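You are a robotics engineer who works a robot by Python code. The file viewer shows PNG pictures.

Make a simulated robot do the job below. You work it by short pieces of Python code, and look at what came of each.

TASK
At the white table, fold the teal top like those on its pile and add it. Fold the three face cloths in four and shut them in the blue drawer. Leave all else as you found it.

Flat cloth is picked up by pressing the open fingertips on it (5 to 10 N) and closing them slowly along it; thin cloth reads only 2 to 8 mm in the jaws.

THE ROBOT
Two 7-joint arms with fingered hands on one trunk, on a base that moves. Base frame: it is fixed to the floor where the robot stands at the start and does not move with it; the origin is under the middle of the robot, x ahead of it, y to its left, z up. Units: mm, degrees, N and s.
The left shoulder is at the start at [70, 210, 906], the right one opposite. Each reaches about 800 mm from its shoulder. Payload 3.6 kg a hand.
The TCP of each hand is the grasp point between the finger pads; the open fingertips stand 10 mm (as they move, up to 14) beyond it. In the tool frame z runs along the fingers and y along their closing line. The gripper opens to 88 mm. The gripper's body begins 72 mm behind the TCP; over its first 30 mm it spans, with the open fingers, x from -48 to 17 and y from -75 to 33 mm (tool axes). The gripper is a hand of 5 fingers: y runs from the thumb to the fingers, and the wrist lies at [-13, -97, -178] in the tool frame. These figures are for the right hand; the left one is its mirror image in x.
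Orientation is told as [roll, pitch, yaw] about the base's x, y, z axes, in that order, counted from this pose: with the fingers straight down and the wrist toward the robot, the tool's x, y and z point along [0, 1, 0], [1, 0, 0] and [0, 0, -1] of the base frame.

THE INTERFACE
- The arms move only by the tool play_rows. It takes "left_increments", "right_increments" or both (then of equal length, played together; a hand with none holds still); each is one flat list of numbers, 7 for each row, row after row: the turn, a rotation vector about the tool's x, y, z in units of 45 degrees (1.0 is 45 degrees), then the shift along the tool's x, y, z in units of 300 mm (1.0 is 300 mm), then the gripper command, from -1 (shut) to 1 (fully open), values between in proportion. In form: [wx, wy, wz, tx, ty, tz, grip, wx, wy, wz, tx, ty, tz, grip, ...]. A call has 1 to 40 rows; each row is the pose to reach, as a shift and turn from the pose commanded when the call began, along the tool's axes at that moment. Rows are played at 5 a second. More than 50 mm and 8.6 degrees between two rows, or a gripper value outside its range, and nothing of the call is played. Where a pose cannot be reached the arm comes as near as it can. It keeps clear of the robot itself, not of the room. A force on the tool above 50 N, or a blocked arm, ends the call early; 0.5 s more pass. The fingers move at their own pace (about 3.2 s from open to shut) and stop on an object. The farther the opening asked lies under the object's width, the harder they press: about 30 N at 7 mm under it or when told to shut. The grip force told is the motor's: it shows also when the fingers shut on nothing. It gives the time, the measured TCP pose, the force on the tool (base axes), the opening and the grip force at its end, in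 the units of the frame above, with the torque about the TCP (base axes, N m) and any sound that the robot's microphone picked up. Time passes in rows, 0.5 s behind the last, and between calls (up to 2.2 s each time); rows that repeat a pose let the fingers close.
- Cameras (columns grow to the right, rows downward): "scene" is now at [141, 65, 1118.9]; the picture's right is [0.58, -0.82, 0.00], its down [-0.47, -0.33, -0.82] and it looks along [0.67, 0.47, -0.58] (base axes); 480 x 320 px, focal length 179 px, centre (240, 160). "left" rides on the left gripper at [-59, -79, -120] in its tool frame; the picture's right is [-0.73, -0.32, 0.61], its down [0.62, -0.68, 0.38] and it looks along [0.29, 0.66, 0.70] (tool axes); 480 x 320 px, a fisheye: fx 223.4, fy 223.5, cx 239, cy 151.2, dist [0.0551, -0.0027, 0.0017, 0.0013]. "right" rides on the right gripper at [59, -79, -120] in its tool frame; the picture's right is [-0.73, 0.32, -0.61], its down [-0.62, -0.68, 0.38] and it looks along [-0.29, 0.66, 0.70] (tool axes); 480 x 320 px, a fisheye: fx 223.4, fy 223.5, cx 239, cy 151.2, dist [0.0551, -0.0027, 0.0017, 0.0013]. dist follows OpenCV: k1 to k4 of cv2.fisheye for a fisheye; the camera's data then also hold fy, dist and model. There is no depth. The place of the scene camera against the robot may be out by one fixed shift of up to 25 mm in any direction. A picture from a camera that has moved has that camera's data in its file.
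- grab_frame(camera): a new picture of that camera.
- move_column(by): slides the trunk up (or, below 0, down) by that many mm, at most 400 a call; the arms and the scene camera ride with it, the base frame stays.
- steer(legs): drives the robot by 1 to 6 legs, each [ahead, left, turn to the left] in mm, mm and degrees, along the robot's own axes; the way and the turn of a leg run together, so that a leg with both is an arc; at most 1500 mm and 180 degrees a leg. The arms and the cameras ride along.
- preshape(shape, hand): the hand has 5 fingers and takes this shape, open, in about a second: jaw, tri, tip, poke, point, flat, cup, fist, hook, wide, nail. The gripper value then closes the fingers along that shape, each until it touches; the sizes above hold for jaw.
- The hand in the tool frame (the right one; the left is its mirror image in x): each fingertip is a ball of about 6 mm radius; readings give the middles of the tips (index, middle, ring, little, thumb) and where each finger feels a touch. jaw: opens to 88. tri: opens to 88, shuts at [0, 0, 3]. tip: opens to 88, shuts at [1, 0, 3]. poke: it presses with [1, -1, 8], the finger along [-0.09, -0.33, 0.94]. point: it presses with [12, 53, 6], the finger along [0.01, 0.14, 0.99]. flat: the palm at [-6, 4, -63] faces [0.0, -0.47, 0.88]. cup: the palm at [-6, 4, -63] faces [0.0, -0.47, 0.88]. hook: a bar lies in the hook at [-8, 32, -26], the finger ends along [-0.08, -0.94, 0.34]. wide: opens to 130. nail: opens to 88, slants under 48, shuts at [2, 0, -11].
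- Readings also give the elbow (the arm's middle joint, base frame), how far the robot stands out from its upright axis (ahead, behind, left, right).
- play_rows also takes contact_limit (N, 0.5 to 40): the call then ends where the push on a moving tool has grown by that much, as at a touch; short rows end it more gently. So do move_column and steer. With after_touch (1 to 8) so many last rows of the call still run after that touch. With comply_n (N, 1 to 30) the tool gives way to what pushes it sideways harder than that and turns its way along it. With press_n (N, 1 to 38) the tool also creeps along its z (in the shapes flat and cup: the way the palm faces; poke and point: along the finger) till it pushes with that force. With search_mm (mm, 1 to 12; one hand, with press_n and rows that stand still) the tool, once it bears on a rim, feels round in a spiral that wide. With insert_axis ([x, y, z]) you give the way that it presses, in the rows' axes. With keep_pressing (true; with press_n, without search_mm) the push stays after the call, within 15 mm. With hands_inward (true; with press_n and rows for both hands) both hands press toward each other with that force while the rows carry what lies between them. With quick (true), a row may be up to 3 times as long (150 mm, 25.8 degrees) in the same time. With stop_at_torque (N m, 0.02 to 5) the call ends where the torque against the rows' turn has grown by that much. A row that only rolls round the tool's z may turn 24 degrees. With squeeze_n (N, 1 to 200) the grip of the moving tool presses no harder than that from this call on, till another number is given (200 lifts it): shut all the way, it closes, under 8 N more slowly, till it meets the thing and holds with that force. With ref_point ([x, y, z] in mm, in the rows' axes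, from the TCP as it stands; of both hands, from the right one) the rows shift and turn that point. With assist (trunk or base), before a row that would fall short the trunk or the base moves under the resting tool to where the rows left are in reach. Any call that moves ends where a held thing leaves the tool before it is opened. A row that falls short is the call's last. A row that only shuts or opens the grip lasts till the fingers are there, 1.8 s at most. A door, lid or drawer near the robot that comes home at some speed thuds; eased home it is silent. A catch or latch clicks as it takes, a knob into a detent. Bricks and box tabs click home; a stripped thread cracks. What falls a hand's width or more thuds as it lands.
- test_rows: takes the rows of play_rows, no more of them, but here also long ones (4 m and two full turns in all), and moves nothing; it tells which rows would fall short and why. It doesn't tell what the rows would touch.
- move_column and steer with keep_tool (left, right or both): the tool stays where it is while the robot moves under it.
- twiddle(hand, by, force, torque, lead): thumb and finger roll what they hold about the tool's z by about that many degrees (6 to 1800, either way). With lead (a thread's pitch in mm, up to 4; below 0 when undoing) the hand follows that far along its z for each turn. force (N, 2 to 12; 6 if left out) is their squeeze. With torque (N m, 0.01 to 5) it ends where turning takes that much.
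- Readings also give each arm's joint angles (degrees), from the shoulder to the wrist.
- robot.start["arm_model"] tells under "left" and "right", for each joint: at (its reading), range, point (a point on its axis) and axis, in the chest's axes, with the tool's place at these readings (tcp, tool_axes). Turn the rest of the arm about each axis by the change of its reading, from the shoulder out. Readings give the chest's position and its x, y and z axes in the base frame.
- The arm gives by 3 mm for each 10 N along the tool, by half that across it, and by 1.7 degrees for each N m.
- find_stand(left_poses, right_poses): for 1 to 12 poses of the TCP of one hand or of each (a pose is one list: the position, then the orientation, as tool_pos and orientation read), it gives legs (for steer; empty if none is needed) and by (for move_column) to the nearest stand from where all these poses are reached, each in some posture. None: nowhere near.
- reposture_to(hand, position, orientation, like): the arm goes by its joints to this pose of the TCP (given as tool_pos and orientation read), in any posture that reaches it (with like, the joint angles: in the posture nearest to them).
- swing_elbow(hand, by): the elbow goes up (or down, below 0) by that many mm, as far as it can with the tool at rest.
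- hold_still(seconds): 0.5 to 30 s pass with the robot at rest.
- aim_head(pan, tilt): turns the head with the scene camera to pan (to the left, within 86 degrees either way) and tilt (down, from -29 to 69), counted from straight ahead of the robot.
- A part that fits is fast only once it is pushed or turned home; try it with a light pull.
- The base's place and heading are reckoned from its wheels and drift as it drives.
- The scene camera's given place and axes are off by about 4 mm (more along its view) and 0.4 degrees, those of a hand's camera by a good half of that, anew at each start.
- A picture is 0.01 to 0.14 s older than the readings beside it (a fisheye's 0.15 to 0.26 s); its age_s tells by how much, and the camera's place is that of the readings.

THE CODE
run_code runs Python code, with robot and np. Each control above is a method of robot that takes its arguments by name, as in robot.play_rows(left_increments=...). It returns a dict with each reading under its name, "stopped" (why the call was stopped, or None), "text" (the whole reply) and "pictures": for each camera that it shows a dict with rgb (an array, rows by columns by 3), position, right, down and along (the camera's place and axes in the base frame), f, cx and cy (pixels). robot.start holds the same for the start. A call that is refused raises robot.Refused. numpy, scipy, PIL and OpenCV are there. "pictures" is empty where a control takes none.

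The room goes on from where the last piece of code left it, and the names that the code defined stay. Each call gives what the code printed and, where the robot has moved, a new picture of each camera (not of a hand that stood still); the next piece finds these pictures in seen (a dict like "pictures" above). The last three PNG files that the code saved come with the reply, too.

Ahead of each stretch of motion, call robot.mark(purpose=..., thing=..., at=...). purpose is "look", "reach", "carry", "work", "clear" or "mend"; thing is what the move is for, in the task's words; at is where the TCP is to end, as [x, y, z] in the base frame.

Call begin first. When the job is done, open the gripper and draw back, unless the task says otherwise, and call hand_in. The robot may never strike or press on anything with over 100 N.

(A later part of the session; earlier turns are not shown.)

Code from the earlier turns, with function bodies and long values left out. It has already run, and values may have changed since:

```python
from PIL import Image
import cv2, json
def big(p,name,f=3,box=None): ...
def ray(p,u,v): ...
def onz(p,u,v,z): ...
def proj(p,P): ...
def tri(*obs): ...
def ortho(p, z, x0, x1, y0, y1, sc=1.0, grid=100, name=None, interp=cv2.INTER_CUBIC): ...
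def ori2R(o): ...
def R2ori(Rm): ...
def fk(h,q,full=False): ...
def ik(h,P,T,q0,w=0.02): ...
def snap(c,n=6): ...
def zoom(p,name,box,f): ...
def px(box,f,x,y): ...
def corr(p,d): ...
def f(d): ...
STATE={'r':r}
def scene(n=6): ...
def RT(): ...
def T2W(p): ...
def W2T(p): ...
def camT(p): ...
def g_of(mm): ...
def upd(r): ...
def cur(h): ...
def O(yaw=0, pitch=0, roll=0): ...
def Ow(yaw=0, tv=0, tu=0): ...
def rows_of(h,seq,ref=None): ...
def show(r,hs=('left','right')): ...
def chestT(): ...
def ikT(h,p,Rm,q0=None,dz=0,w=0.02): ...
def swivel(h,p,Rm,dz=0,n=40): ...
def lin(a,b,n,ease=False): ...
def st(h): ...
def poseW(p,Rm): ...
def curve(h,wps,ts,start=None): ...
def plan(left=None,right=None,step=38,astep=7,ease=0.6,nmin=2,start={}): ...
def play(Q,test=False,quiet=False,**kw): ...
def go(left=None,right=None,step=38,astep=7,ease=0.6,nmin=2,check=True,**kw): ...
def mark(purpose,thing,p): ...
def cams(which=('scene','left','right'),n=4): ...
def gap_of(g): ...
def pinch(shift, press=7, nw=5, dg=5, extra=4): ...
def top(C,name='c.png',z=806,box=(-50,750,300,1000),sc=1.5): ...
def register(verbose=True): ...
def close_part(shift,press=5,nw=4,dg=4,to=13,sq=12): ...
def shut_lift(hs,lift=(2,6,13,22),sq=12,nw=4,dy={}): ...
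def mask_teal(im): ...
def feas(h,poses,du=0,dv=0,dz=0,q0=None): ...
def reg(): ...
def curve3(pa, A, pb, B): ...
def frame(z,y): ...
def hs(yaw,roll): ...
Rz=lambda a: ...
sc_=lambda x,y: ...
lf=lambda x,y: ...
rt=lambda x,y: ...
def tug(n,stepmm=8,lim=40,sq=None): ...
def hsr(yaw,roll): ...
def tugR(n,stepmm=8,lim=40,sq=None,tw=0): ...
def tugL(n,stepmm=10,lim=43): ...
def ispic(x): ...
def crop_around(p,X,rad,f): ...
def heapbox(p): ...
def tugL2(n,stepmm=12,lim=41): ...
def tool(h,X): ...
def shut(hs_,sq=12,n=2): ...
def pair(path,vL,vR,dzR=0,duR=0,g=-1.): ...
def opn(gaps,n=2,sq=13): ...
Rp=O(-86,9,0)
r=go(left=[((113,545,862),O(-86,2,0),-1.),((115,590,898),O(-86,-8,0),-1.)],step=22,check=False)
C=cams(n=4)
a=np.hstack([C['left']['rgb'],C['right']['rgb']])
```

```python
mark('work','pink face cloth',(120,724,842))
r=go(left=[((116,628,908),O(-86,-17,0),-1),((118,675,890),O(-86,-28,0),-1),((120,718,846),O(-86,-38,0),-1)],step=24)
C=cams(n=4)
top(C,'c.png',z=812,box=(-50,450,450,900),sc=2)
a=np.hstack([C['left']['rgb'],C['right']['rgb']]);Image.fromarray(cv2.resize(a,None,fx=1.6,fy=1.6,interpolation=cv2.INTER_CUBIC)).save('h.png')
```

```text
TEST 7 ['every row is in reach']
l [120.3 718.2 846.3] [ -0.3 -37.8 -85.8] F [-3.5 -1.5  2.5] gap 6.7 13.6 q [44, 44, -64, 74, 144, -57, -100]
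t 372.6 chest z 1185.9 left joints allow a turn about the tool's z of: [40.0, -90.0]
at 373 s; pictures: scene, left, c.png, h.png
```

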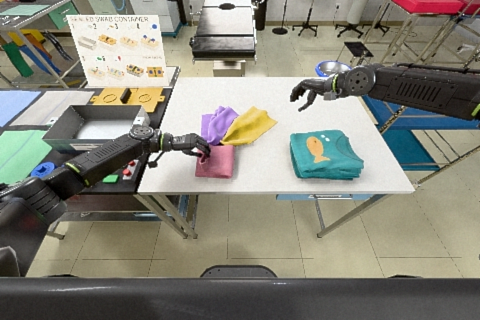

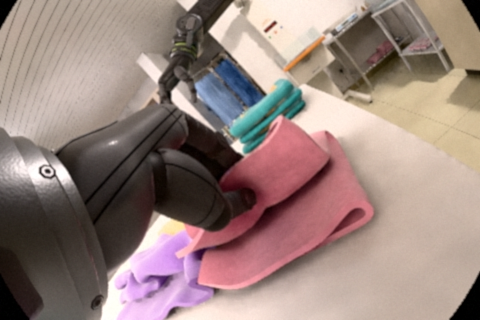

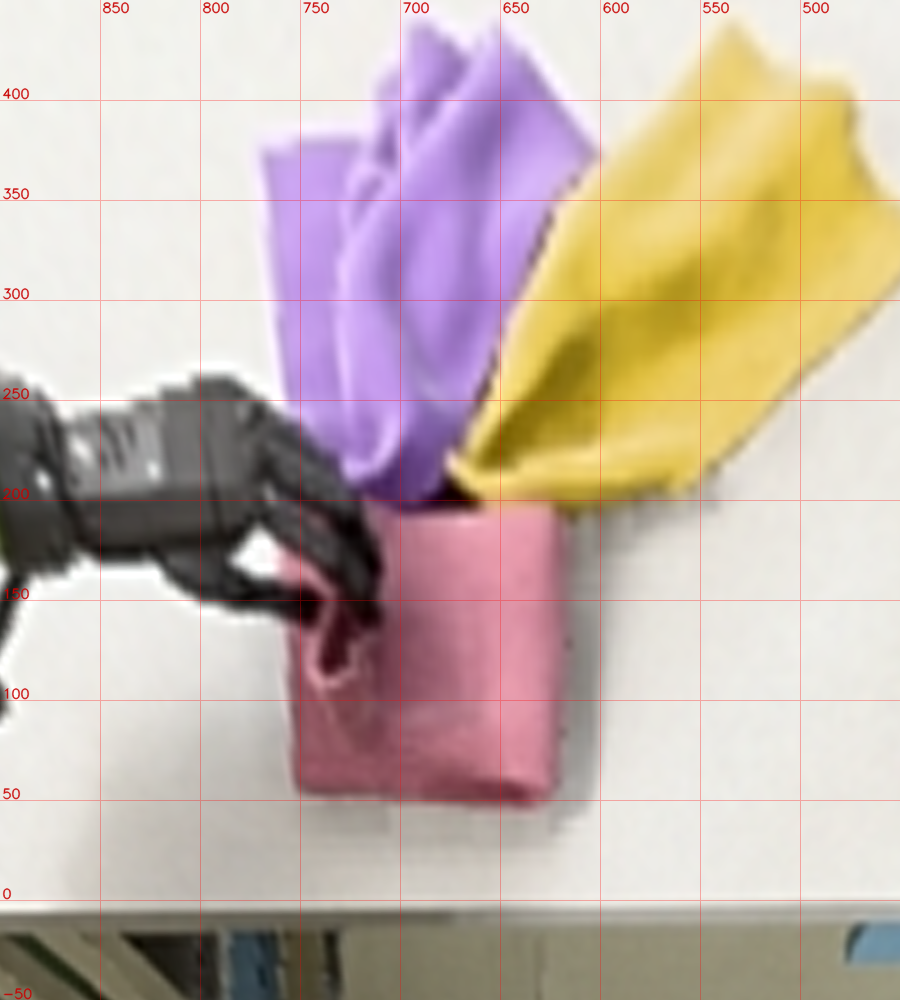

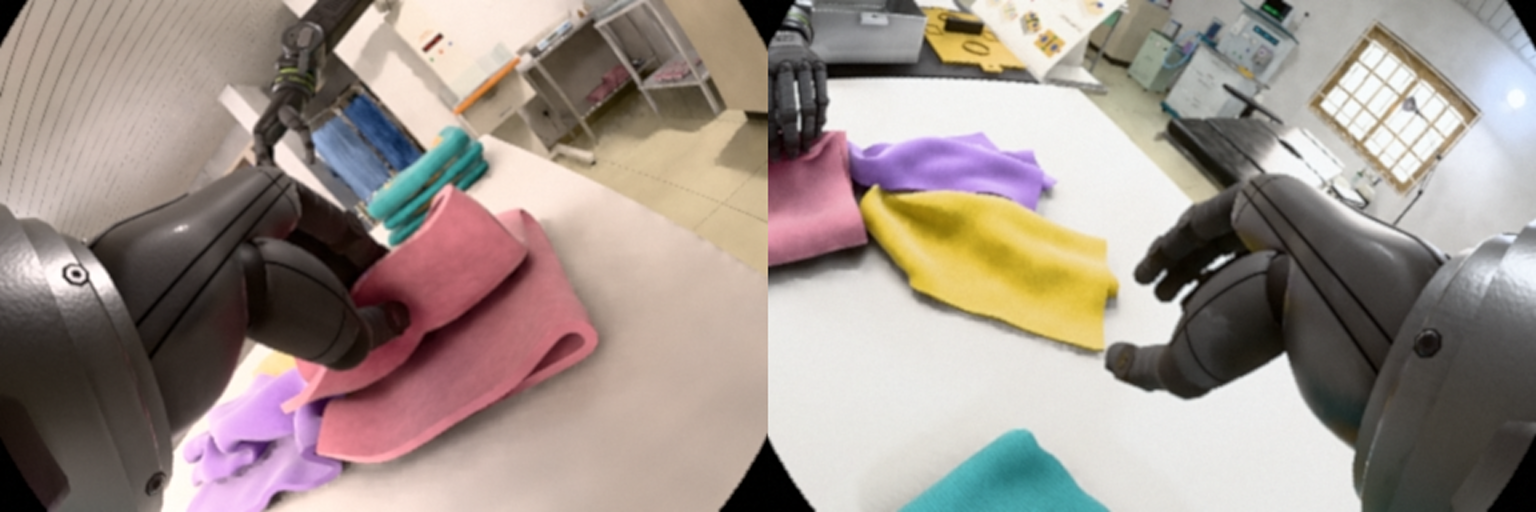

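```python
mark('clear','pink face cloth',(170,800,915))
opn({'left':24},n=1)
r=go(left=[((120,745,847),O(-86,-38,0),g_of(26)),((124,778,858),O(-84,-34,0),g_of(30)),((170,800,915),O(-66,-18,0),g_of(40))],step=22)
C=cams(n=4)
top(C,'c.png',z=812,box=(-50,500,400,900),sc=1.8)
a=np.hstack([C['left']['rgb'],C['right']['rgb']]);Image.fromarray(cv2.resize(a,None,fx=1.6,fy=1.6,interpolation=cv2.INTER_CUBIC)).save('h.png')
```

```text
left 24.8 [[-5.1, 18.2, 3.4], [9.4, 17.6, 3.0], [22.8, 17.6, 0.0], [36.5, 19.8, -9.8], [0.2, -19.0, 2.3]]
TEST 7 ['every row is in reach']
l [170.2 800.2 915.7] [  0.1 -18.  -66. ] F [-2.1 -0.  -0.1] gap 39.4 0.0 q [61, 57, -72, 88, 120, -44, -60]
t 375.9 chest z 1185.9 left joints allow a turn about the tool's z of: [50.0, -20.0]
at 376 s; pictures: scene, left, c.png, h.png
```

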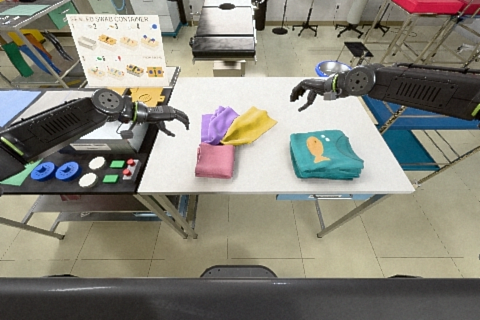

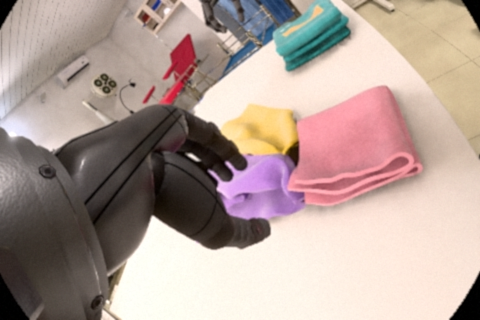

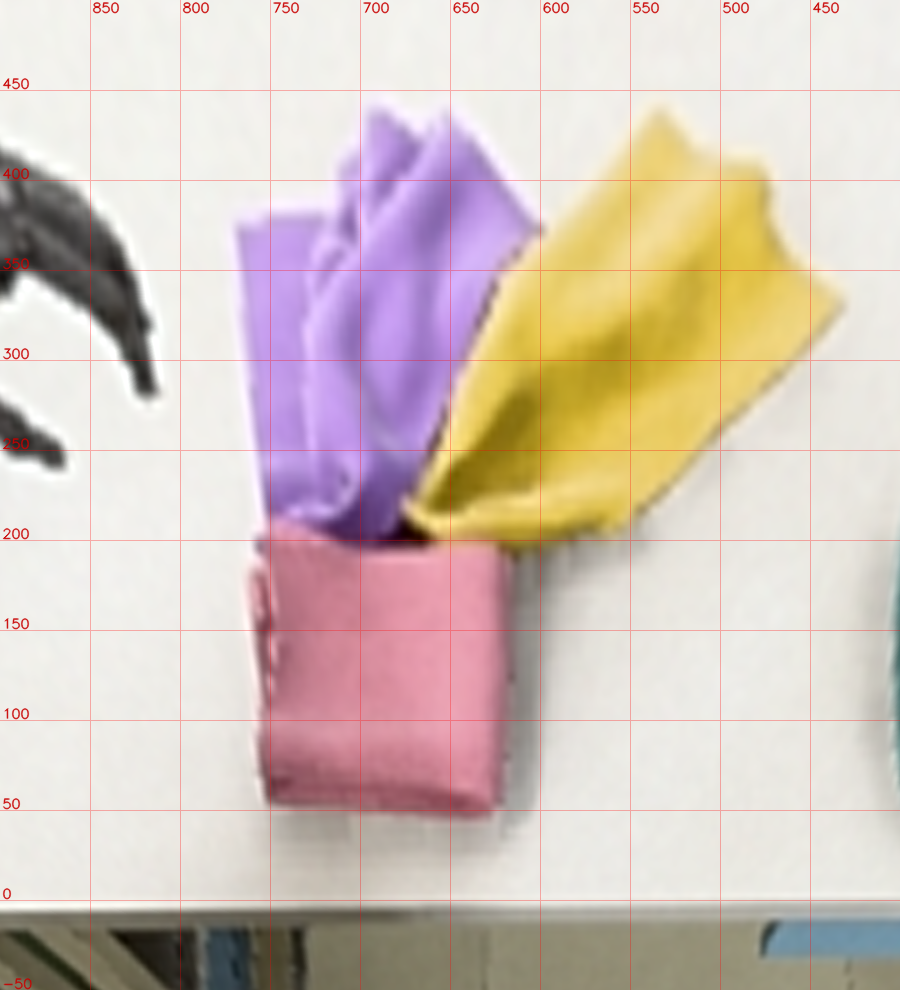

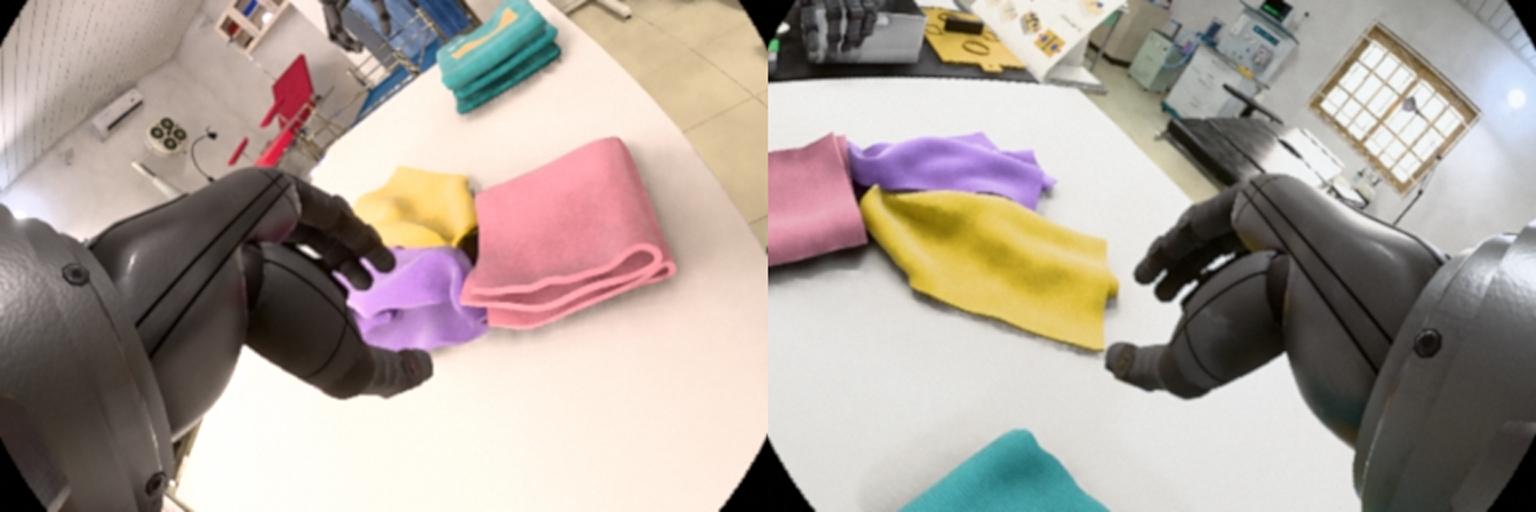

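```python
C=cams(n=8)
zoom(C['left'],'a.png',(190,90,370,250),5)
zoom(C['right'],'b.png',(0,60,240,230),4)
zoom(C['scene'],'c.png',(185,95,285,185),9)
```

```text
at 376 s; pictures: a.png, b.png, c.png
```

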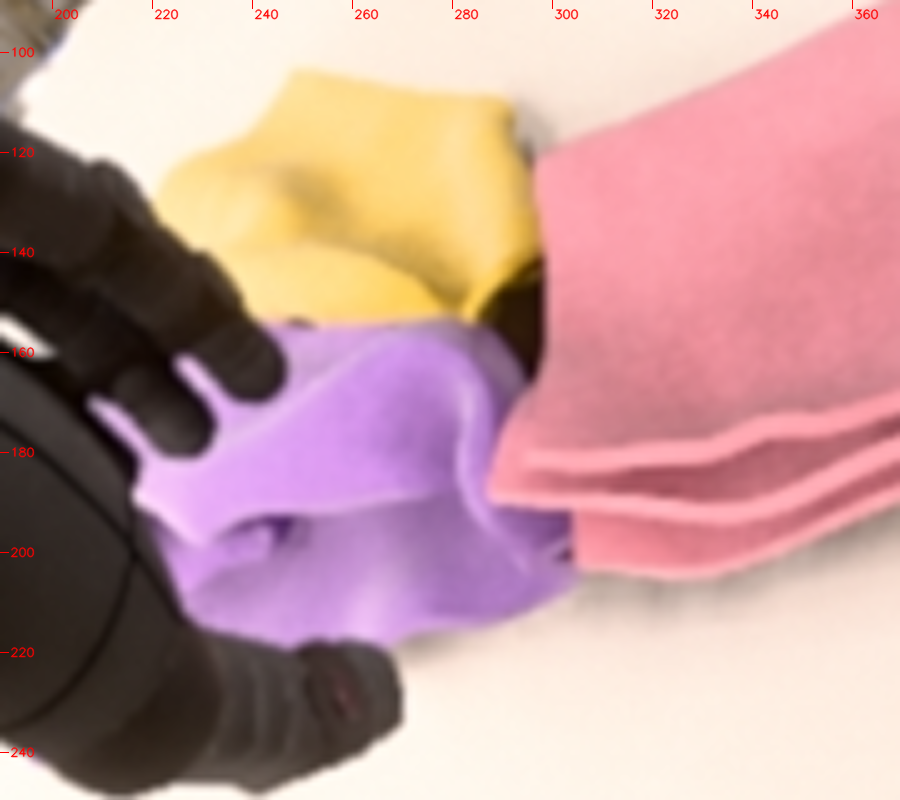

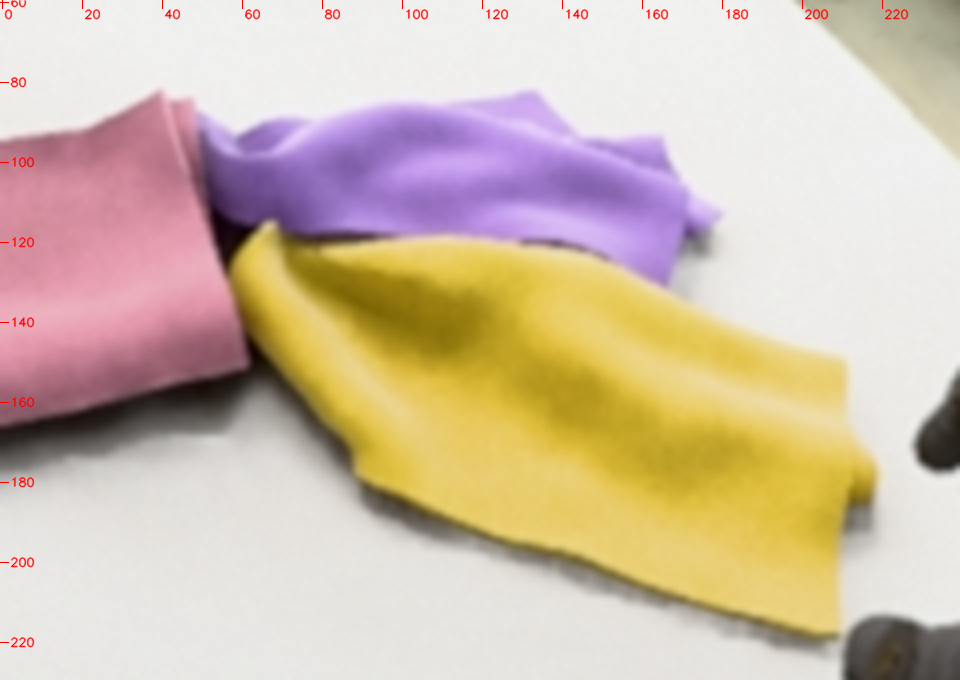

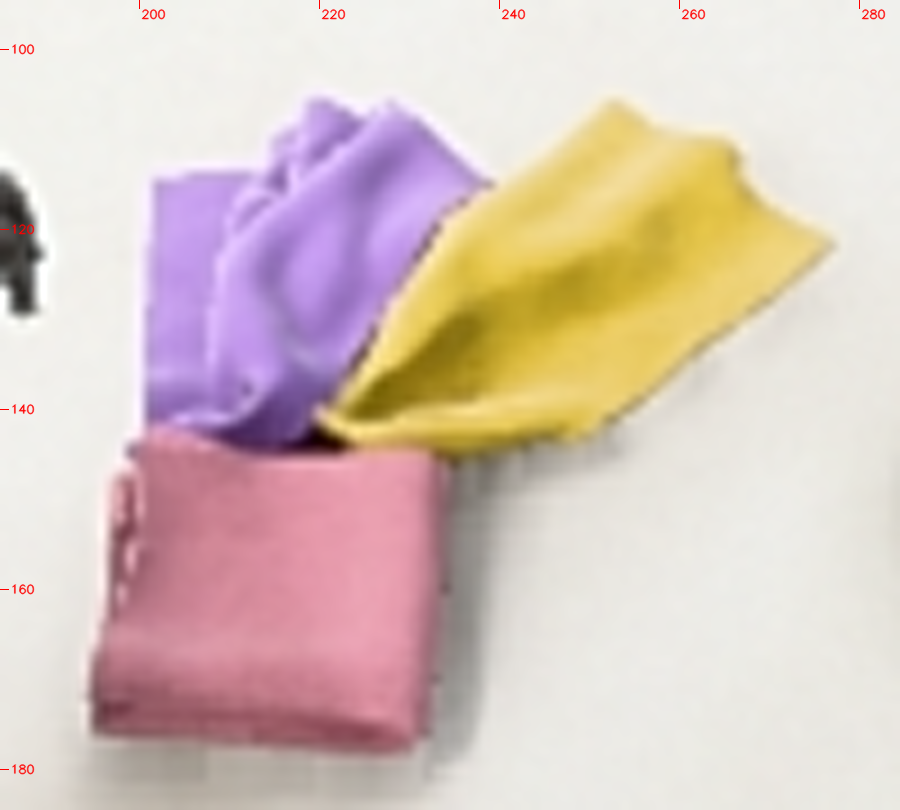

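```python
print(chestT()[0])
for du in (0,40,70,100,130):
  for dz in (0,-60):
    a=feas('left',[((368,757,880),O(-45,0,0)),((368,757,810),O(-45,0,0))],du=du,dz=dz)
    b=feas('right',[((420,670,880),O(45,0,0)),((420,670,812),O(45,0,0))],du=du,dz=dz)
    path=[(196,1090,38,0,1),(160,1060,38,0,1),(110,1015,38,0,1),(62,965,38,0,1),(35,930,38,5,1),(62,935,30,8,1),(165,850,12,10,0)]
    Lw,Rw=pair(path,738,509)
    c=feas('left',[(p,R) for p,R,g in Lw],du=du,dz=dz);d=feas('right',[(p,R) for p,R,g in Rw],du=du,dz=dz)
    print(du,dz,a,b,'\n    ',c,'\n    ',d)
print(tri((C['left'],243,197),(C['scene'],214.5,116)))
print(tri((C['right'],133,83),(C['scene'],201.3,114.5)))
print(tri((C['right'],165,94),(C['scene'],219.3,105.5)))
print(tri((C['right'],180,113),(C['scene'],227.5,105.7)))
print(tri((C['right'],171,108),(C['scene'],227.5,105.7)))
print(tri((C['right'],167,131),(C['scene'],239.5,115)))
print(tri((C['right'],40,82),(C['left'],295,180)),tri((C['right'],48,84),(C['left'],287.5,188)))
```

```text
[-381.5  601.6 1185.9]
0 0 [(20, 5, 11, 9), (32, 7, 11, 9)] [(76, 14, 11, 9), (92, 15, 11, 9)] 
     [(0, 0, 100, 28), (0, 0, 110, 32), (0, 0, 121, 22), (0, 0, 130, 13), (0, 0, 131, 12), (0, 0, 126, 17), (0, 0, 96, 24)] 
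     [(0, 0, 102, 34), (0, 0, 111, 32), (0, 0, 123, 20), (0, 0, 131, 12), (0, 0, 132, 11), (0, 0, 126, 17), (0, 0, 95, 30)]
0 -60 [(14, 4, 11, 9), (21, 5, 11, 9)] [(66, 14, 11, 9), (77, 14, 11, 9)] 
     [(0, 0, 98, 23), (0, 0, 109, 27), (0, 0, 122, 21), (0, 0, 132, 11), (0, 0, 135, 8), (0, 0, 128, 15), (0, 0, 100, 21)] 
     [(0, 0, 99, 32), (0, 0, 110, 29), (0, 0, 123, 20), (0, 0, 134, 9), (0, 0, 136, 7), (0, 0, 129, 14), (0, 0, 99, 25)]
40 0 [(0, 0, 25, 23), (9, 2, 11, 9)] [(49, 10, 11, 9), (64, 11, 11, 9)] 
     [(0, 0, 111, 27), (0, 0, 120, 23), (0, 0, 130, 13), (0, 0, 138, 5), (0, 0, 138, 5), (0, 0, 134, 9), (0, 0, 106, 21)] 
     [(0, 0, 112, 31), (0, 0, 121, 22), (0, 0, 132, 11), (0, 0, 139, 4), (0, 0, 140, 3), (0, 0, 135, 8), (0, 0, 105, 33)]
40 -60 [(0, 0, 36, 27), (0, 0, 21, 19)] [(40, 9, 11, 9), (50, 10, 11, 9)] 
     [(0, 0, 108, 22), (0, 0, 118, 25), (0, 0, 131, 12), (0, 0, 141, 2), (3, 1, 141, 2), (0, 0, 137, 6), (0, 0, 110, 18)] 
     [(0, 0, 109, 34), (0, 0, 119, 24), (0, 0, 132, 11), (1, 0, 141, 2), (7, 2, 141, 2), (0, 0, 138, 5), (0, 0, 109, 18)]
70 0 [(0, 0, 49, 35), (0, 0, 35, 33)] [(30, 6, 11, 9), (44, 8, 11, 9)] 
     [(0, 0, 118, 25), (0, 0, 126, 17), (0, 0, 137, 6), (5, 1, 141, 2), (6, 2, 141, 2), (0, 0, 140, 3), (0, 0, 113, 20)] 
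     [(0, 0, 119, 24), (0, 0, 128, 15), (0, 0, 138, 5), (10, 2, 141, 2), (11, 3, 141, 2), (0, 0, 141, 2), (0, 0, 112, 11)]
70 -60 [(0, 0, 55, 30), (0, 0, 48, 35)] [(23, 5, 11, 9), (31, 7, 11, 9)] 
     [(0, 0, 115, 21), (0, 0, 125, 18), (0, 0, 137, 6), (13, 4, 141, 2), (18, 5, 141, 2), (5, 1, 141, 2), (0, 0, 117, 17)] 
     [(0, 0, 116, 27), (0, 0, 126, 17), (0, 0, 138, 5), (17, 5, 141, 2), (23, 6, 141, 2), (6, 2, 141, 2), (0, 0, 116, 2)]
100 0 [(0, 0, 64, 36), (0, 0, 54, 42)] [(12, 3, 11, 9), (25, 5, 11, 9)] 
     [(0, 0, 125, 18), (0, 0, 133, 10), (3, 1, 141, 2), (20, 5, 141, 2), (20, 5, 141, 2), (12, 3, 141, 2), (0, 0, 119, 19)] 
     [(0, 0, 126, 17), (0, 0, 134, 9), (7, 2, 141, 2), (26, 6, 141, 2), (26, 6, 141, 2), (15, 3, 141, 2), (0, 0, 118, 2)]
100 -60 [(0, 0, 68, 31), (0, 0, 62, 37)] [(6, 1, 11, 9), (13, 3, 11, 9)] 
     [(0, 0, 122, 20), (0, 0, 131, 12), (4, 1, 141, 2), (27, 8, 141, 2), (31, 9, 141, 2), (20, 6, 141, 2), (0, 0, 124, 16)] 
     [(0, 0, 123, 20), (0, 0, 133, 10), (8, 2, 141, 2), (33, 9, 141, 2), (38, 10, 141, 2), (22, 6, 141, 2), (0, 0, 123, 5)]
130 0 [(0, 0, 75, 36), (0, 0, 66, 42)] [(0, 0, 29, 16), (7, 1, 11, 9)] 
     [(0, 0, 131, 12), (0, 0, 139, 4), (18, 5, 141, 2), (33, 9, 141, 2), (32, 9, 141, 2), (27, 7, 141, 2), (0, 0, 125, 18)] 
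     [(0, 0, 132, 11), (0, 0, 141, 2), (23, 6, 141, 2), (40, 10, 141, 2), (40, 10, 141, 2), (31, 8, 141, 2), (0, 0, 124, 4)]
130 -60 [(0, 0, 79, 30), (0, 0, 74, 37)] [(0, 0, 38, 20), (0, 0, 27, 15)] 
     [(0, 0, 128, 15), (0, 0, 138, 5), (18, 5, 141, 2), (41, 12, 141, 2), (45, 13, 141, 2), (34, 10, 141, 2), (0, 0, 131, 12)] 
     [(0, 0, 130, 13), (0, 0, 139, 4), (23, 6, 141, 2), (47, 13, 141, 2), (52, 15, 141, 2), (37, 10, 141, 2), (0, 0, 129, 8)]
(array([319.3, 704.2, 818.5]), [25.0, 25.0])
(array([381.7, 772.3, 805.3]), [0.3, 0.3])
(array([410.6, 689.1, 834. ]), [0.1, 0.1])
(array([441.4, 654.5, 807.5]), [0.9, 0.9])
(array([406.8, 651.2, 831.2]), [3.7, 3.7])
(array([361.3, 597.1, 823.5]), [1.5, 1.5])
(array([176. , 742.3, 844.2]), [0.9, 0.9]) (array([190. , 744. , 837.5]), [0.8, 0.8])
at 376 s; pictures: none, as the robot has not moved
```

```python
mark('reach','purple face cloth',(366,757,810))
r=upd(robot.steer(legs=[[58,0,0]]));reg();show(r)
p,_=cur('left')
r=go(left=[((300,795,895),O(-54,-8,0),g_of(42)),((358,768,850),O(-45,0,0),g_of(44))],step=34)
C=cams(n=6)
zoom(C['left'],'a.png',(170,60,430,300),4)
top(C,'c.png',z=806,box=(0,500,400,900),sc=1.8)
```

```text
{'front': (35, np.float64(-0.1)), 'back': (22, np.float64(8.1)), 'left': (28, np.float64(0.7)), 'right': (36, np.float64(2.5))}
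shift [ 4.6 -1.8] 0.32
chest [-325.2  605.5 1185.9]
l [227.9 800.9 916.4] [  0.2 -18.1 -66.4] F [-1.4  0.5  0.2] gap 39.4 0.1 q [61, 57, -72, 88, 120, -43, -60]
r [291.1 410.4 975.9] [ 12.2 -14.1  27.9] F [ 0.6 -0.3 -1.3] gap 28.3 0.0 q [96, 53, -111, 90, 104, -22, 2]
t 377.6 chest z 1185.9 
TEST 5 ['every row is in reach']
l [359.6 767.5 849.5] [  0.1   0.2 -44.9] F [ 0.4 -0.2  0. ] gap 43.0 0.0 q [72, 25, -85, 44, 102, -44, -35]
t 379.1 chest z 1185.9 left joints allow a turn about the tool's z of: [10.0, -10.0]
at 379 s; pictures: scene, right, left, a.png, c.png
```

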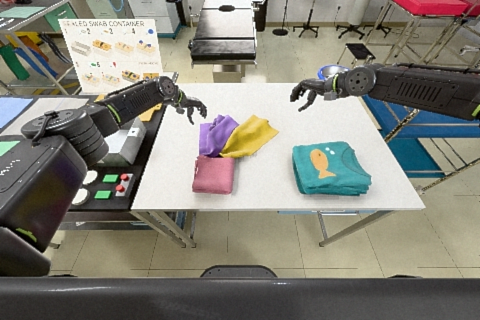

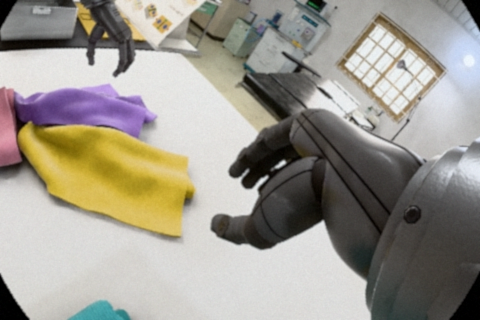

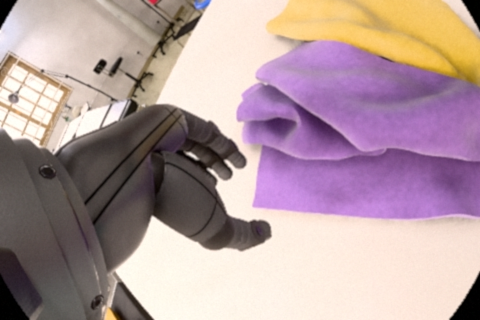

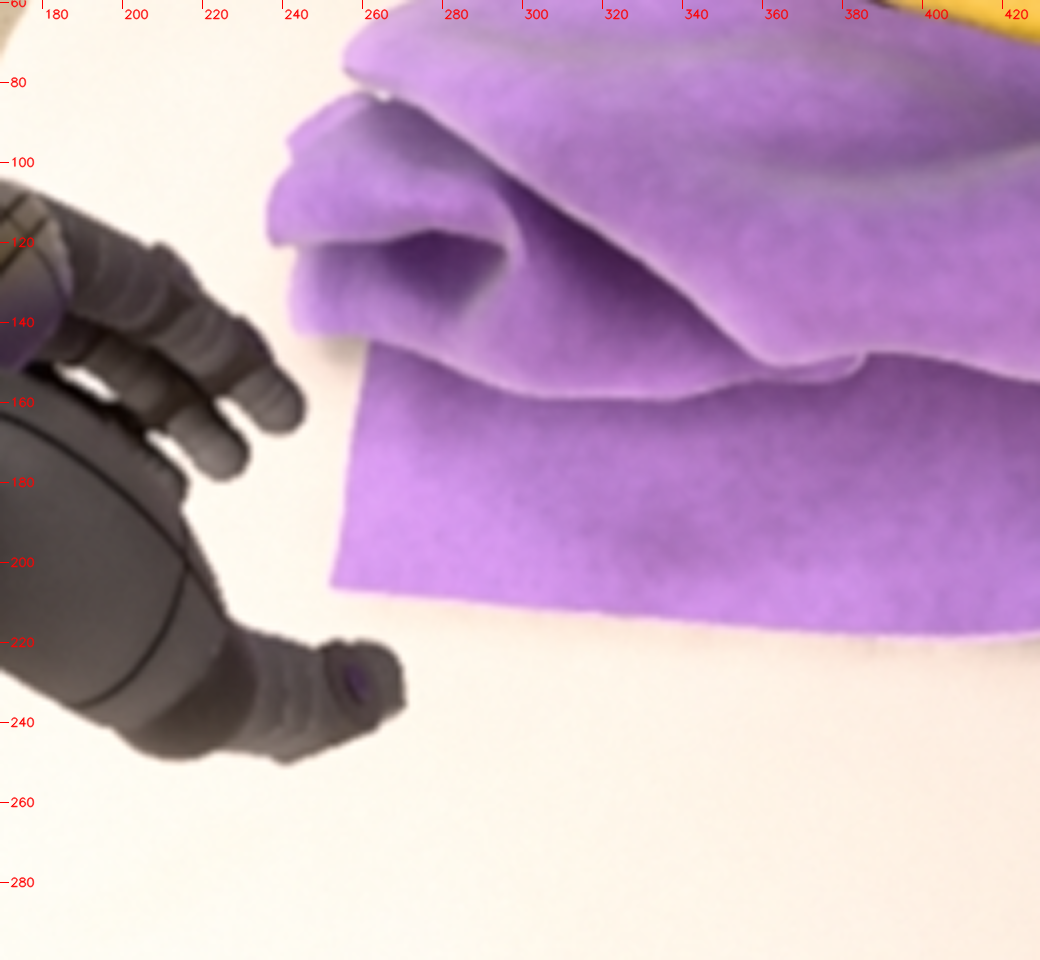

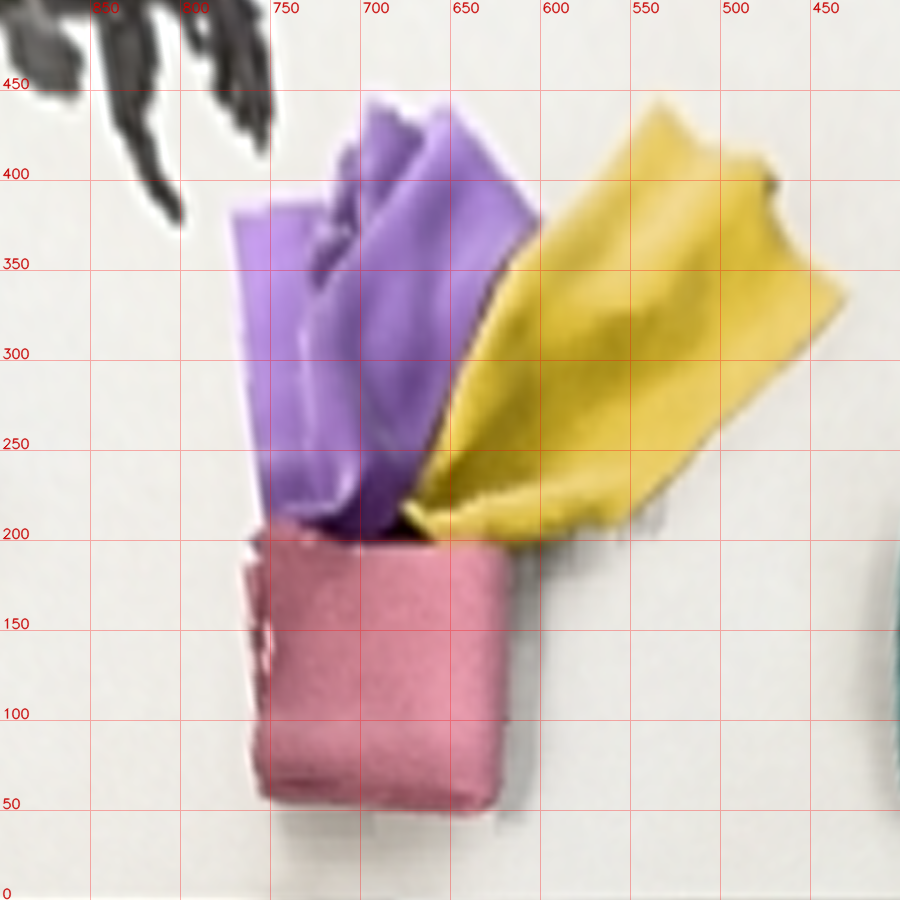

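```python
L=C['left']
c=onz(L,252,206,802);e1=onz(L,262,146,802);e2=onz(L,330,214,802)
print(c,e1,e2)
d1=(e1-c)/np.linalg.norm(e1-c);d2=(e2-c)/np.linalg.norm(e2-c);b=(d1+d2)/np.linalg.norm(d1+d2)
print(b,np.degrees(np.arctan2(b[1],b[0])),np.degrees(np.arccos(d1@d2)), c+b*20)
ortho(L,803,250,480,600,830,4,grid=20,name='a.png');
```

```text
[385.5 772.3 802. ] [393.7 712.4 802. ] [312.8 765.  802. ]
[-0.6 -0.8  0. ] -128.2435464277886 92.03267077253264 [373.1 756.6 802. ]
at 379 s; pictures: a.png
```

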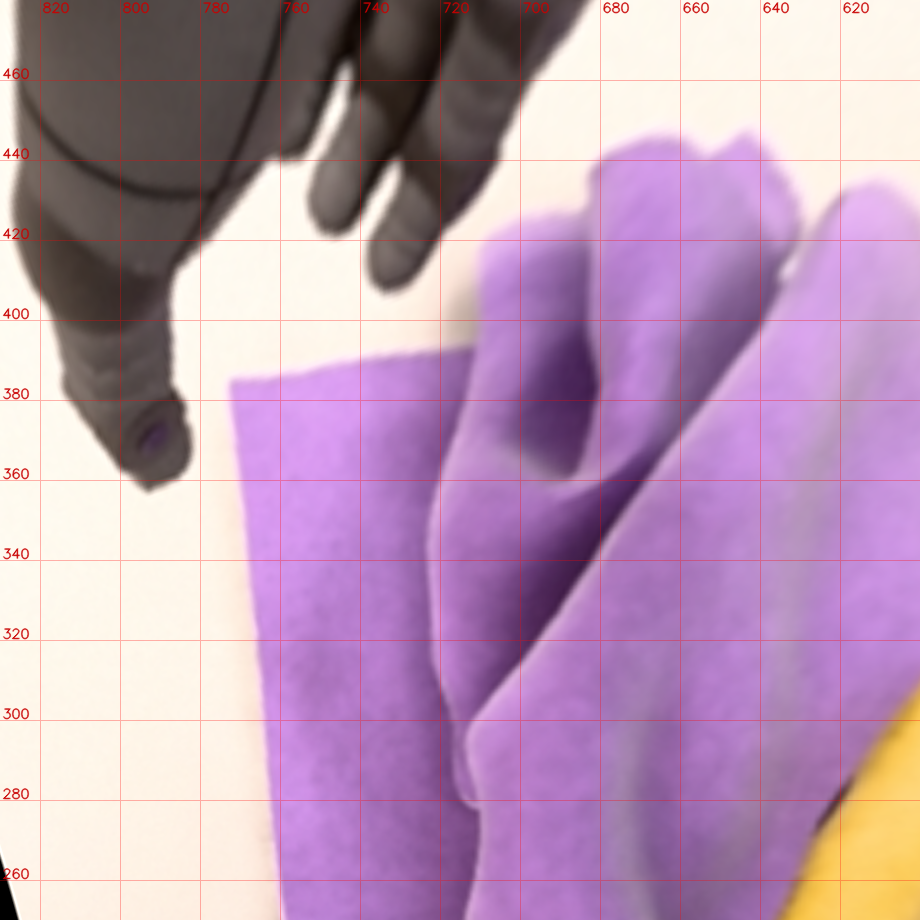

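```python
r=go(left=[((371,759,826),O(-39,0,0),g_of(44)),((372.5,756,812),O(-38,0,0),g_of(44))],step=14)
r=close_part({'left':0},press=5,nw=3,dg=5,to=13,sq=13)
r=shut_lift(['left'],lift=(2,8,18,30),sq=13,nw=3)
C=cams(n=4)
zoom(C['left'],'a.png',(170,60,430,300),4);
```

```text
TEST 3 ['every row is in reach']
l [372.2 756.3 811.8] [ -0.1  -0.4 -38. ] F [1.2 0.4 0.7] gap 43.9 0.0 q [69, 18, -84, 33, 100, -39, -34]
t 381.0 chest z 1185.9 left joints allow a turn about the tool's z of: [0.0, 0.0]
l [371.6 755.8 809.4] [ -0.1  -0.5 -38.1] F [ 0.6 -0.7  5.4] gap 11.0 2.2 q [69, 17, -84, 32, 101, -39, -35]
t 386.3 chest z 1185.9 left_mean force: [0.82, -0.14, 4.27] | left_touch: [[-7.2, 11.9, 8.7], [5.9, 7.5, 9.3], -, -, -] | right_mean force: [0.34, 0.15, -0.89] | left joints allow a turn about the tool's z of: [0.0, 0.0]
[[-4.4, 11.4, 2.1], [10.3, 9.7, 2.9], [22.8, 7.2, -1.1], [35.7, 8.8, -10.5], [-1.3, -5.3, 1.6]]
l [371.8 756.5 836.4] [ -0.1  -0.3 -38. ] F [ 1.1 -0.2  0. ] gap 9.4 13.5 q [72, 21, -86, 40, 97, -40, -27]
t 388.5 chest z 1185.9 left joints allow a turn about the tool's z of: [0.0, 0.0]
[[-4.5, 11.1, 2.3], [10.4, 7.7, 1.6], [23.2, 6.2, 0.5], [36.6, 8.5, -10.7], [-0.6, -4.0, 1.2]]
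at 389 s; pictures: scene, left, a.png
```

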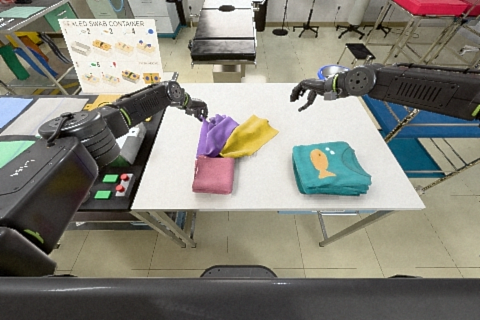

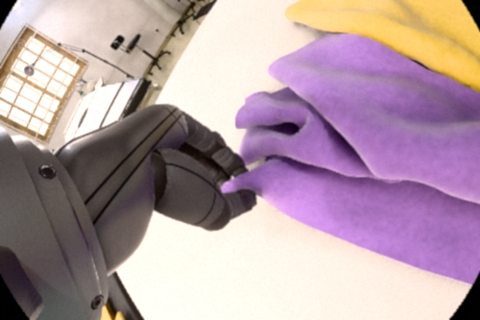

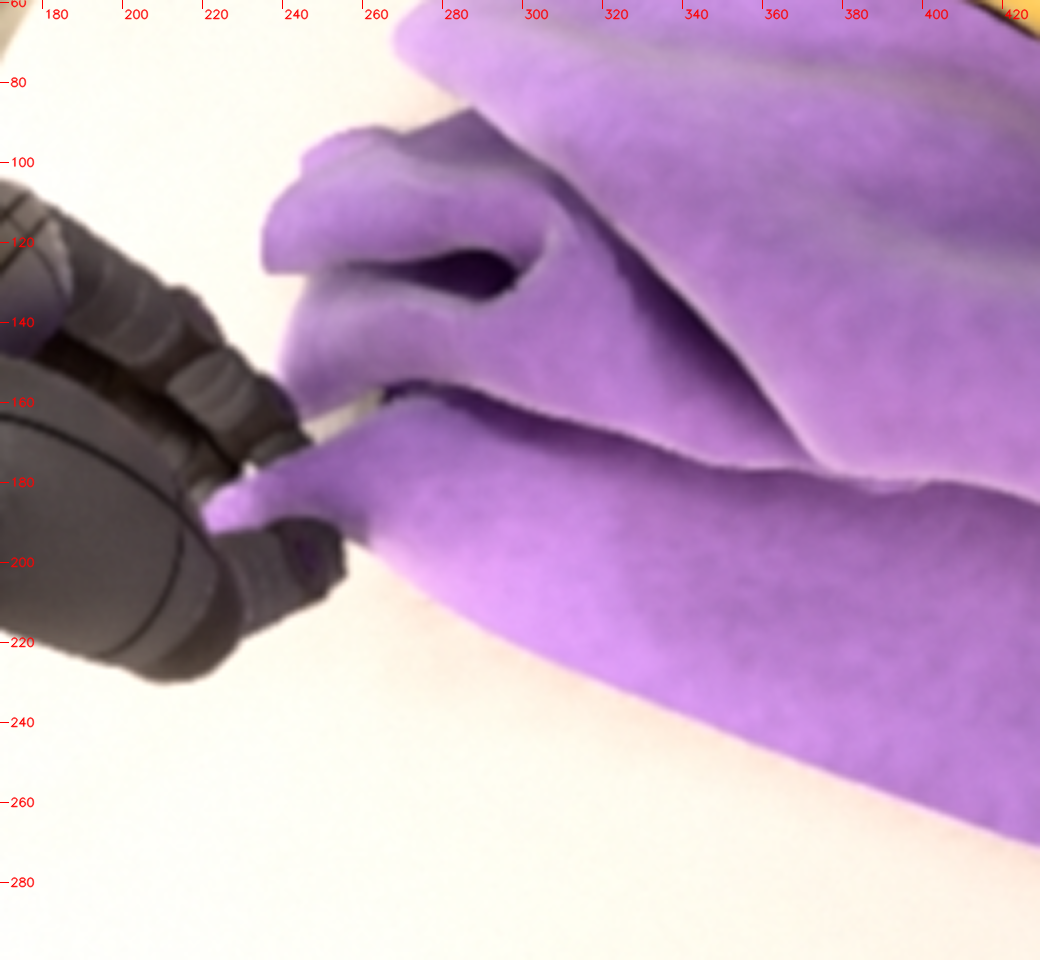

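```python
mark('work','purple face cloth',(255,825,1000))
r=go(left=[((340,795,900),O(-34,0,-6),-1),((255,825,1000),O(-22,0,-16),-1)],step=26)
C=cams(n=6)
zoom(C['scene'],'s.png',(160,60,320,210),6)
a=np.hstack([C['left']['rgb'],C['right']['rgb']]);Image.fromarray(cv2.resize(a,None,fx=1.8,fy=1.8,interpolation=cv2.INTER_CUBIC)).save('h.png')
```

```text
TEST 9 ['every row is in reach']
l [ 255.1  825.1 1001. ] [-16.1   0.2 -21.9] F [-0.8 -0.8 -0.6] gap 9.2 13.3 q [85, 58, -85, 93, 93, -51, 16]
t 391.5 chest z 1185.3 left joints allow a turn about the tool's z of: [60.0, -110.0]
at 392 s; pictures: scene, left, s.png, h.png
```

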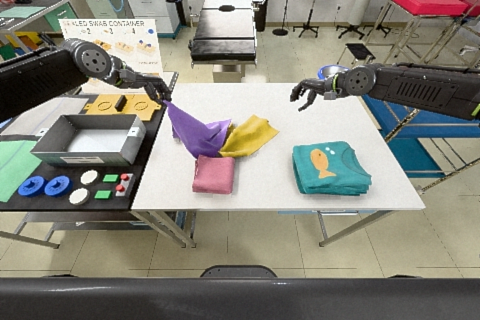

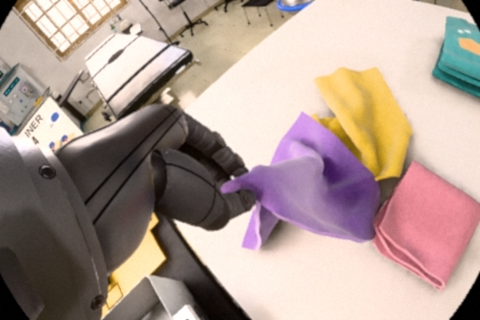

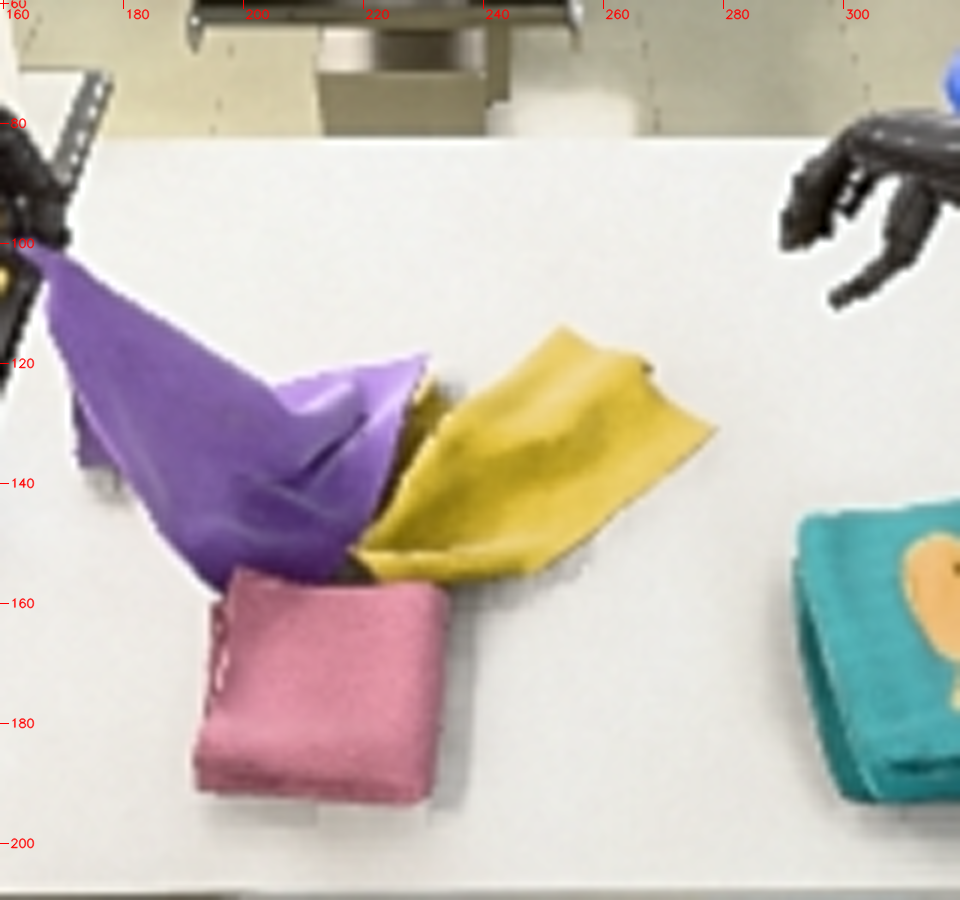

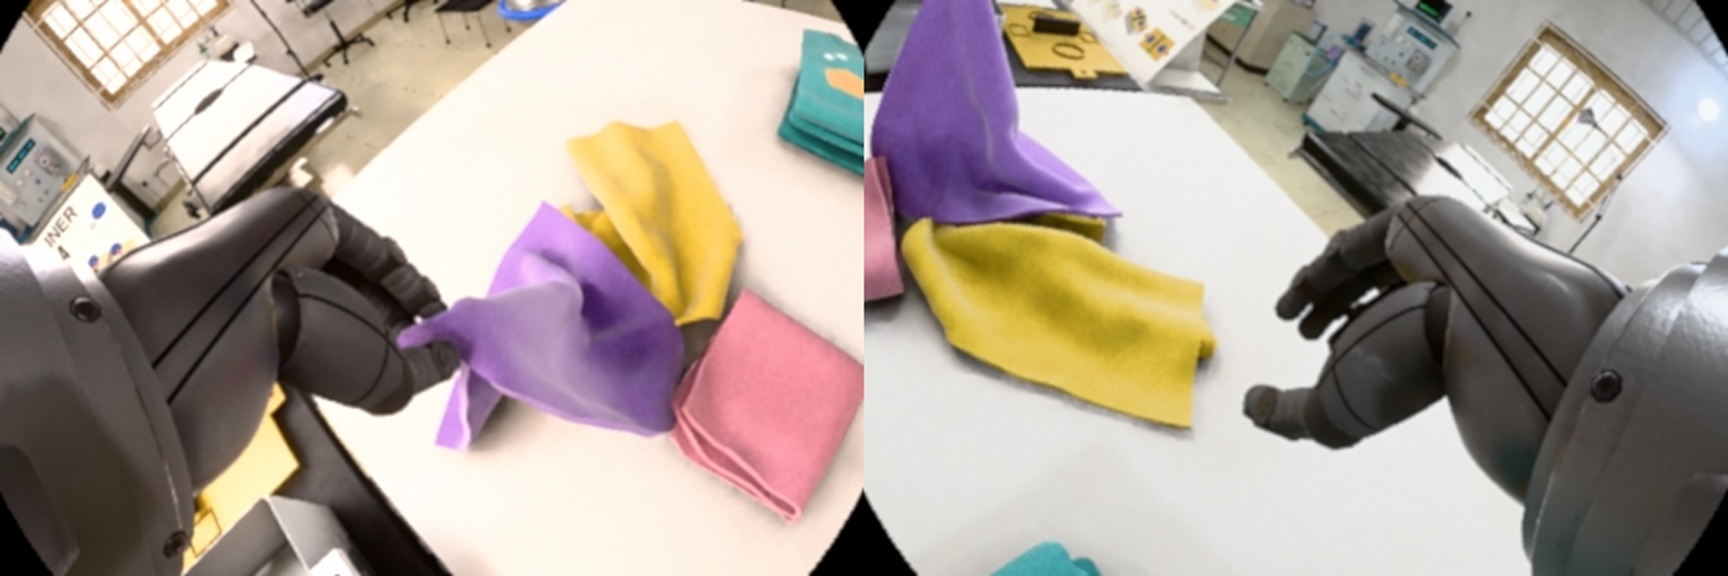

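```python
C=cams(n=8)
zoom(C['left'],'a.png',(210,100,400,270),5)
zoom(C['scene'],'s.png',(160,95,240,165),10)
print(tri((C['left'],243,246),(C['scene'],172.3,137)))
print(tri((C['left'],258,249),(C['scene'],172.3,137)))
print(tri((C['left'],303,112),(C['scene'],230.5,118.3),(C['right'],143,119)))
print(onz(C['left'],243,246,803),onz(C['left'],258,249,803))
```

```text
(array([318.3, 881.9, 787.9]), [1.9, 1.9])
(array([282.9, 863.4, 826. ]), [0.9, 0.9])
(array([388.4, 634. , 827. ]), [1.4, 1.7, 0.9])
[313.2 878.3 803. ] [291.7 865.  803. ]
at 392 s; pictures: a.png, s.png
```

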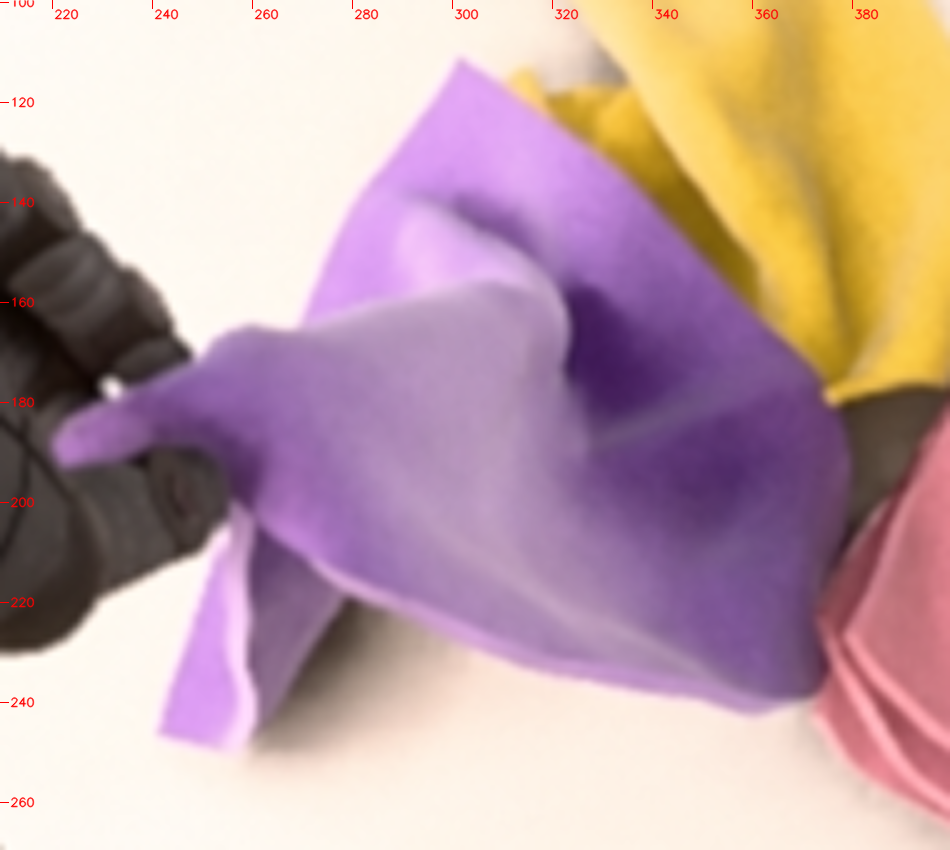

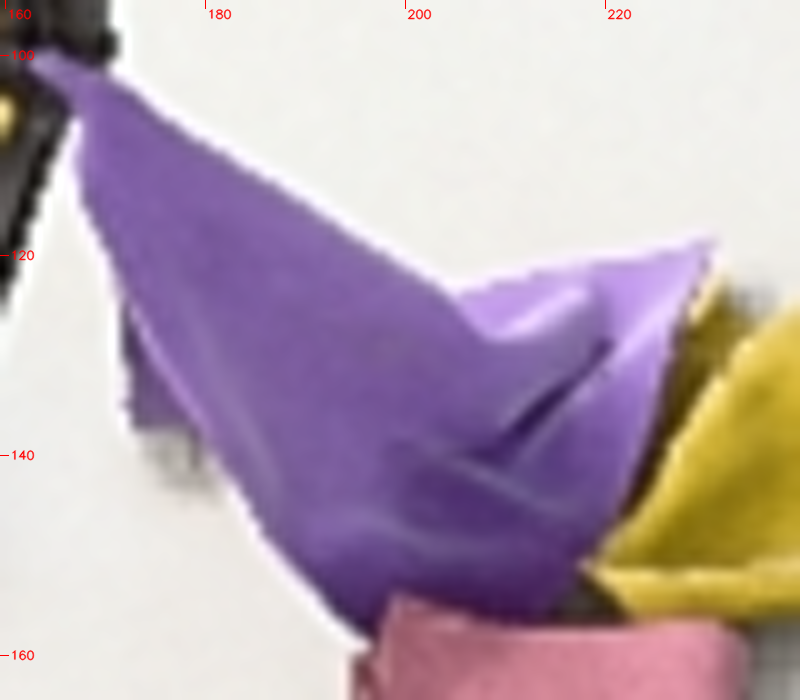

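```python
W=[((205,765,1000),O(-30,0,-14),-1),((150,720,980),O(-40,0,-10),-1),((100,730,940),O(-48,0,-5),-1),((70,765,905),O(-52,0,0),-1)]
print(feas('left',[(p,R) for p,R,g in W]))
for yaw in (70,85,100):
    print(yaw,feas('right',[((250,700,930),O(60,0,0)),((250,815,860),O(yaw,6,0)),((250,815,815),O(yaw,9,0)),((230,800,815),O(yaw,9,0))]))
print(play(plan(left=W,step=28),test=True))
```

```text
[(0, 0, 106, 30), (0, 0, 117, 26), (0, 0, 127, 16), (0, 0, 132, 11)]
70 [(0, 0, 70, 29), (12, 3, 26, 2), (23, 5, 25, 2), (8, 2, 26, 2)]
85 [(0, 0, 70, 29), (19, 5, 24, 2), (29, 7, 24, 2), (15, 4, 24, 2)]
100 [(0, 0, 70, 29), (28, 7, 22, 2), (37, 9, 23, 2), (23, 6, 22, 2)]
TEST 11 ['every row is in reach']
True
at 392 s; pictures: scene
```

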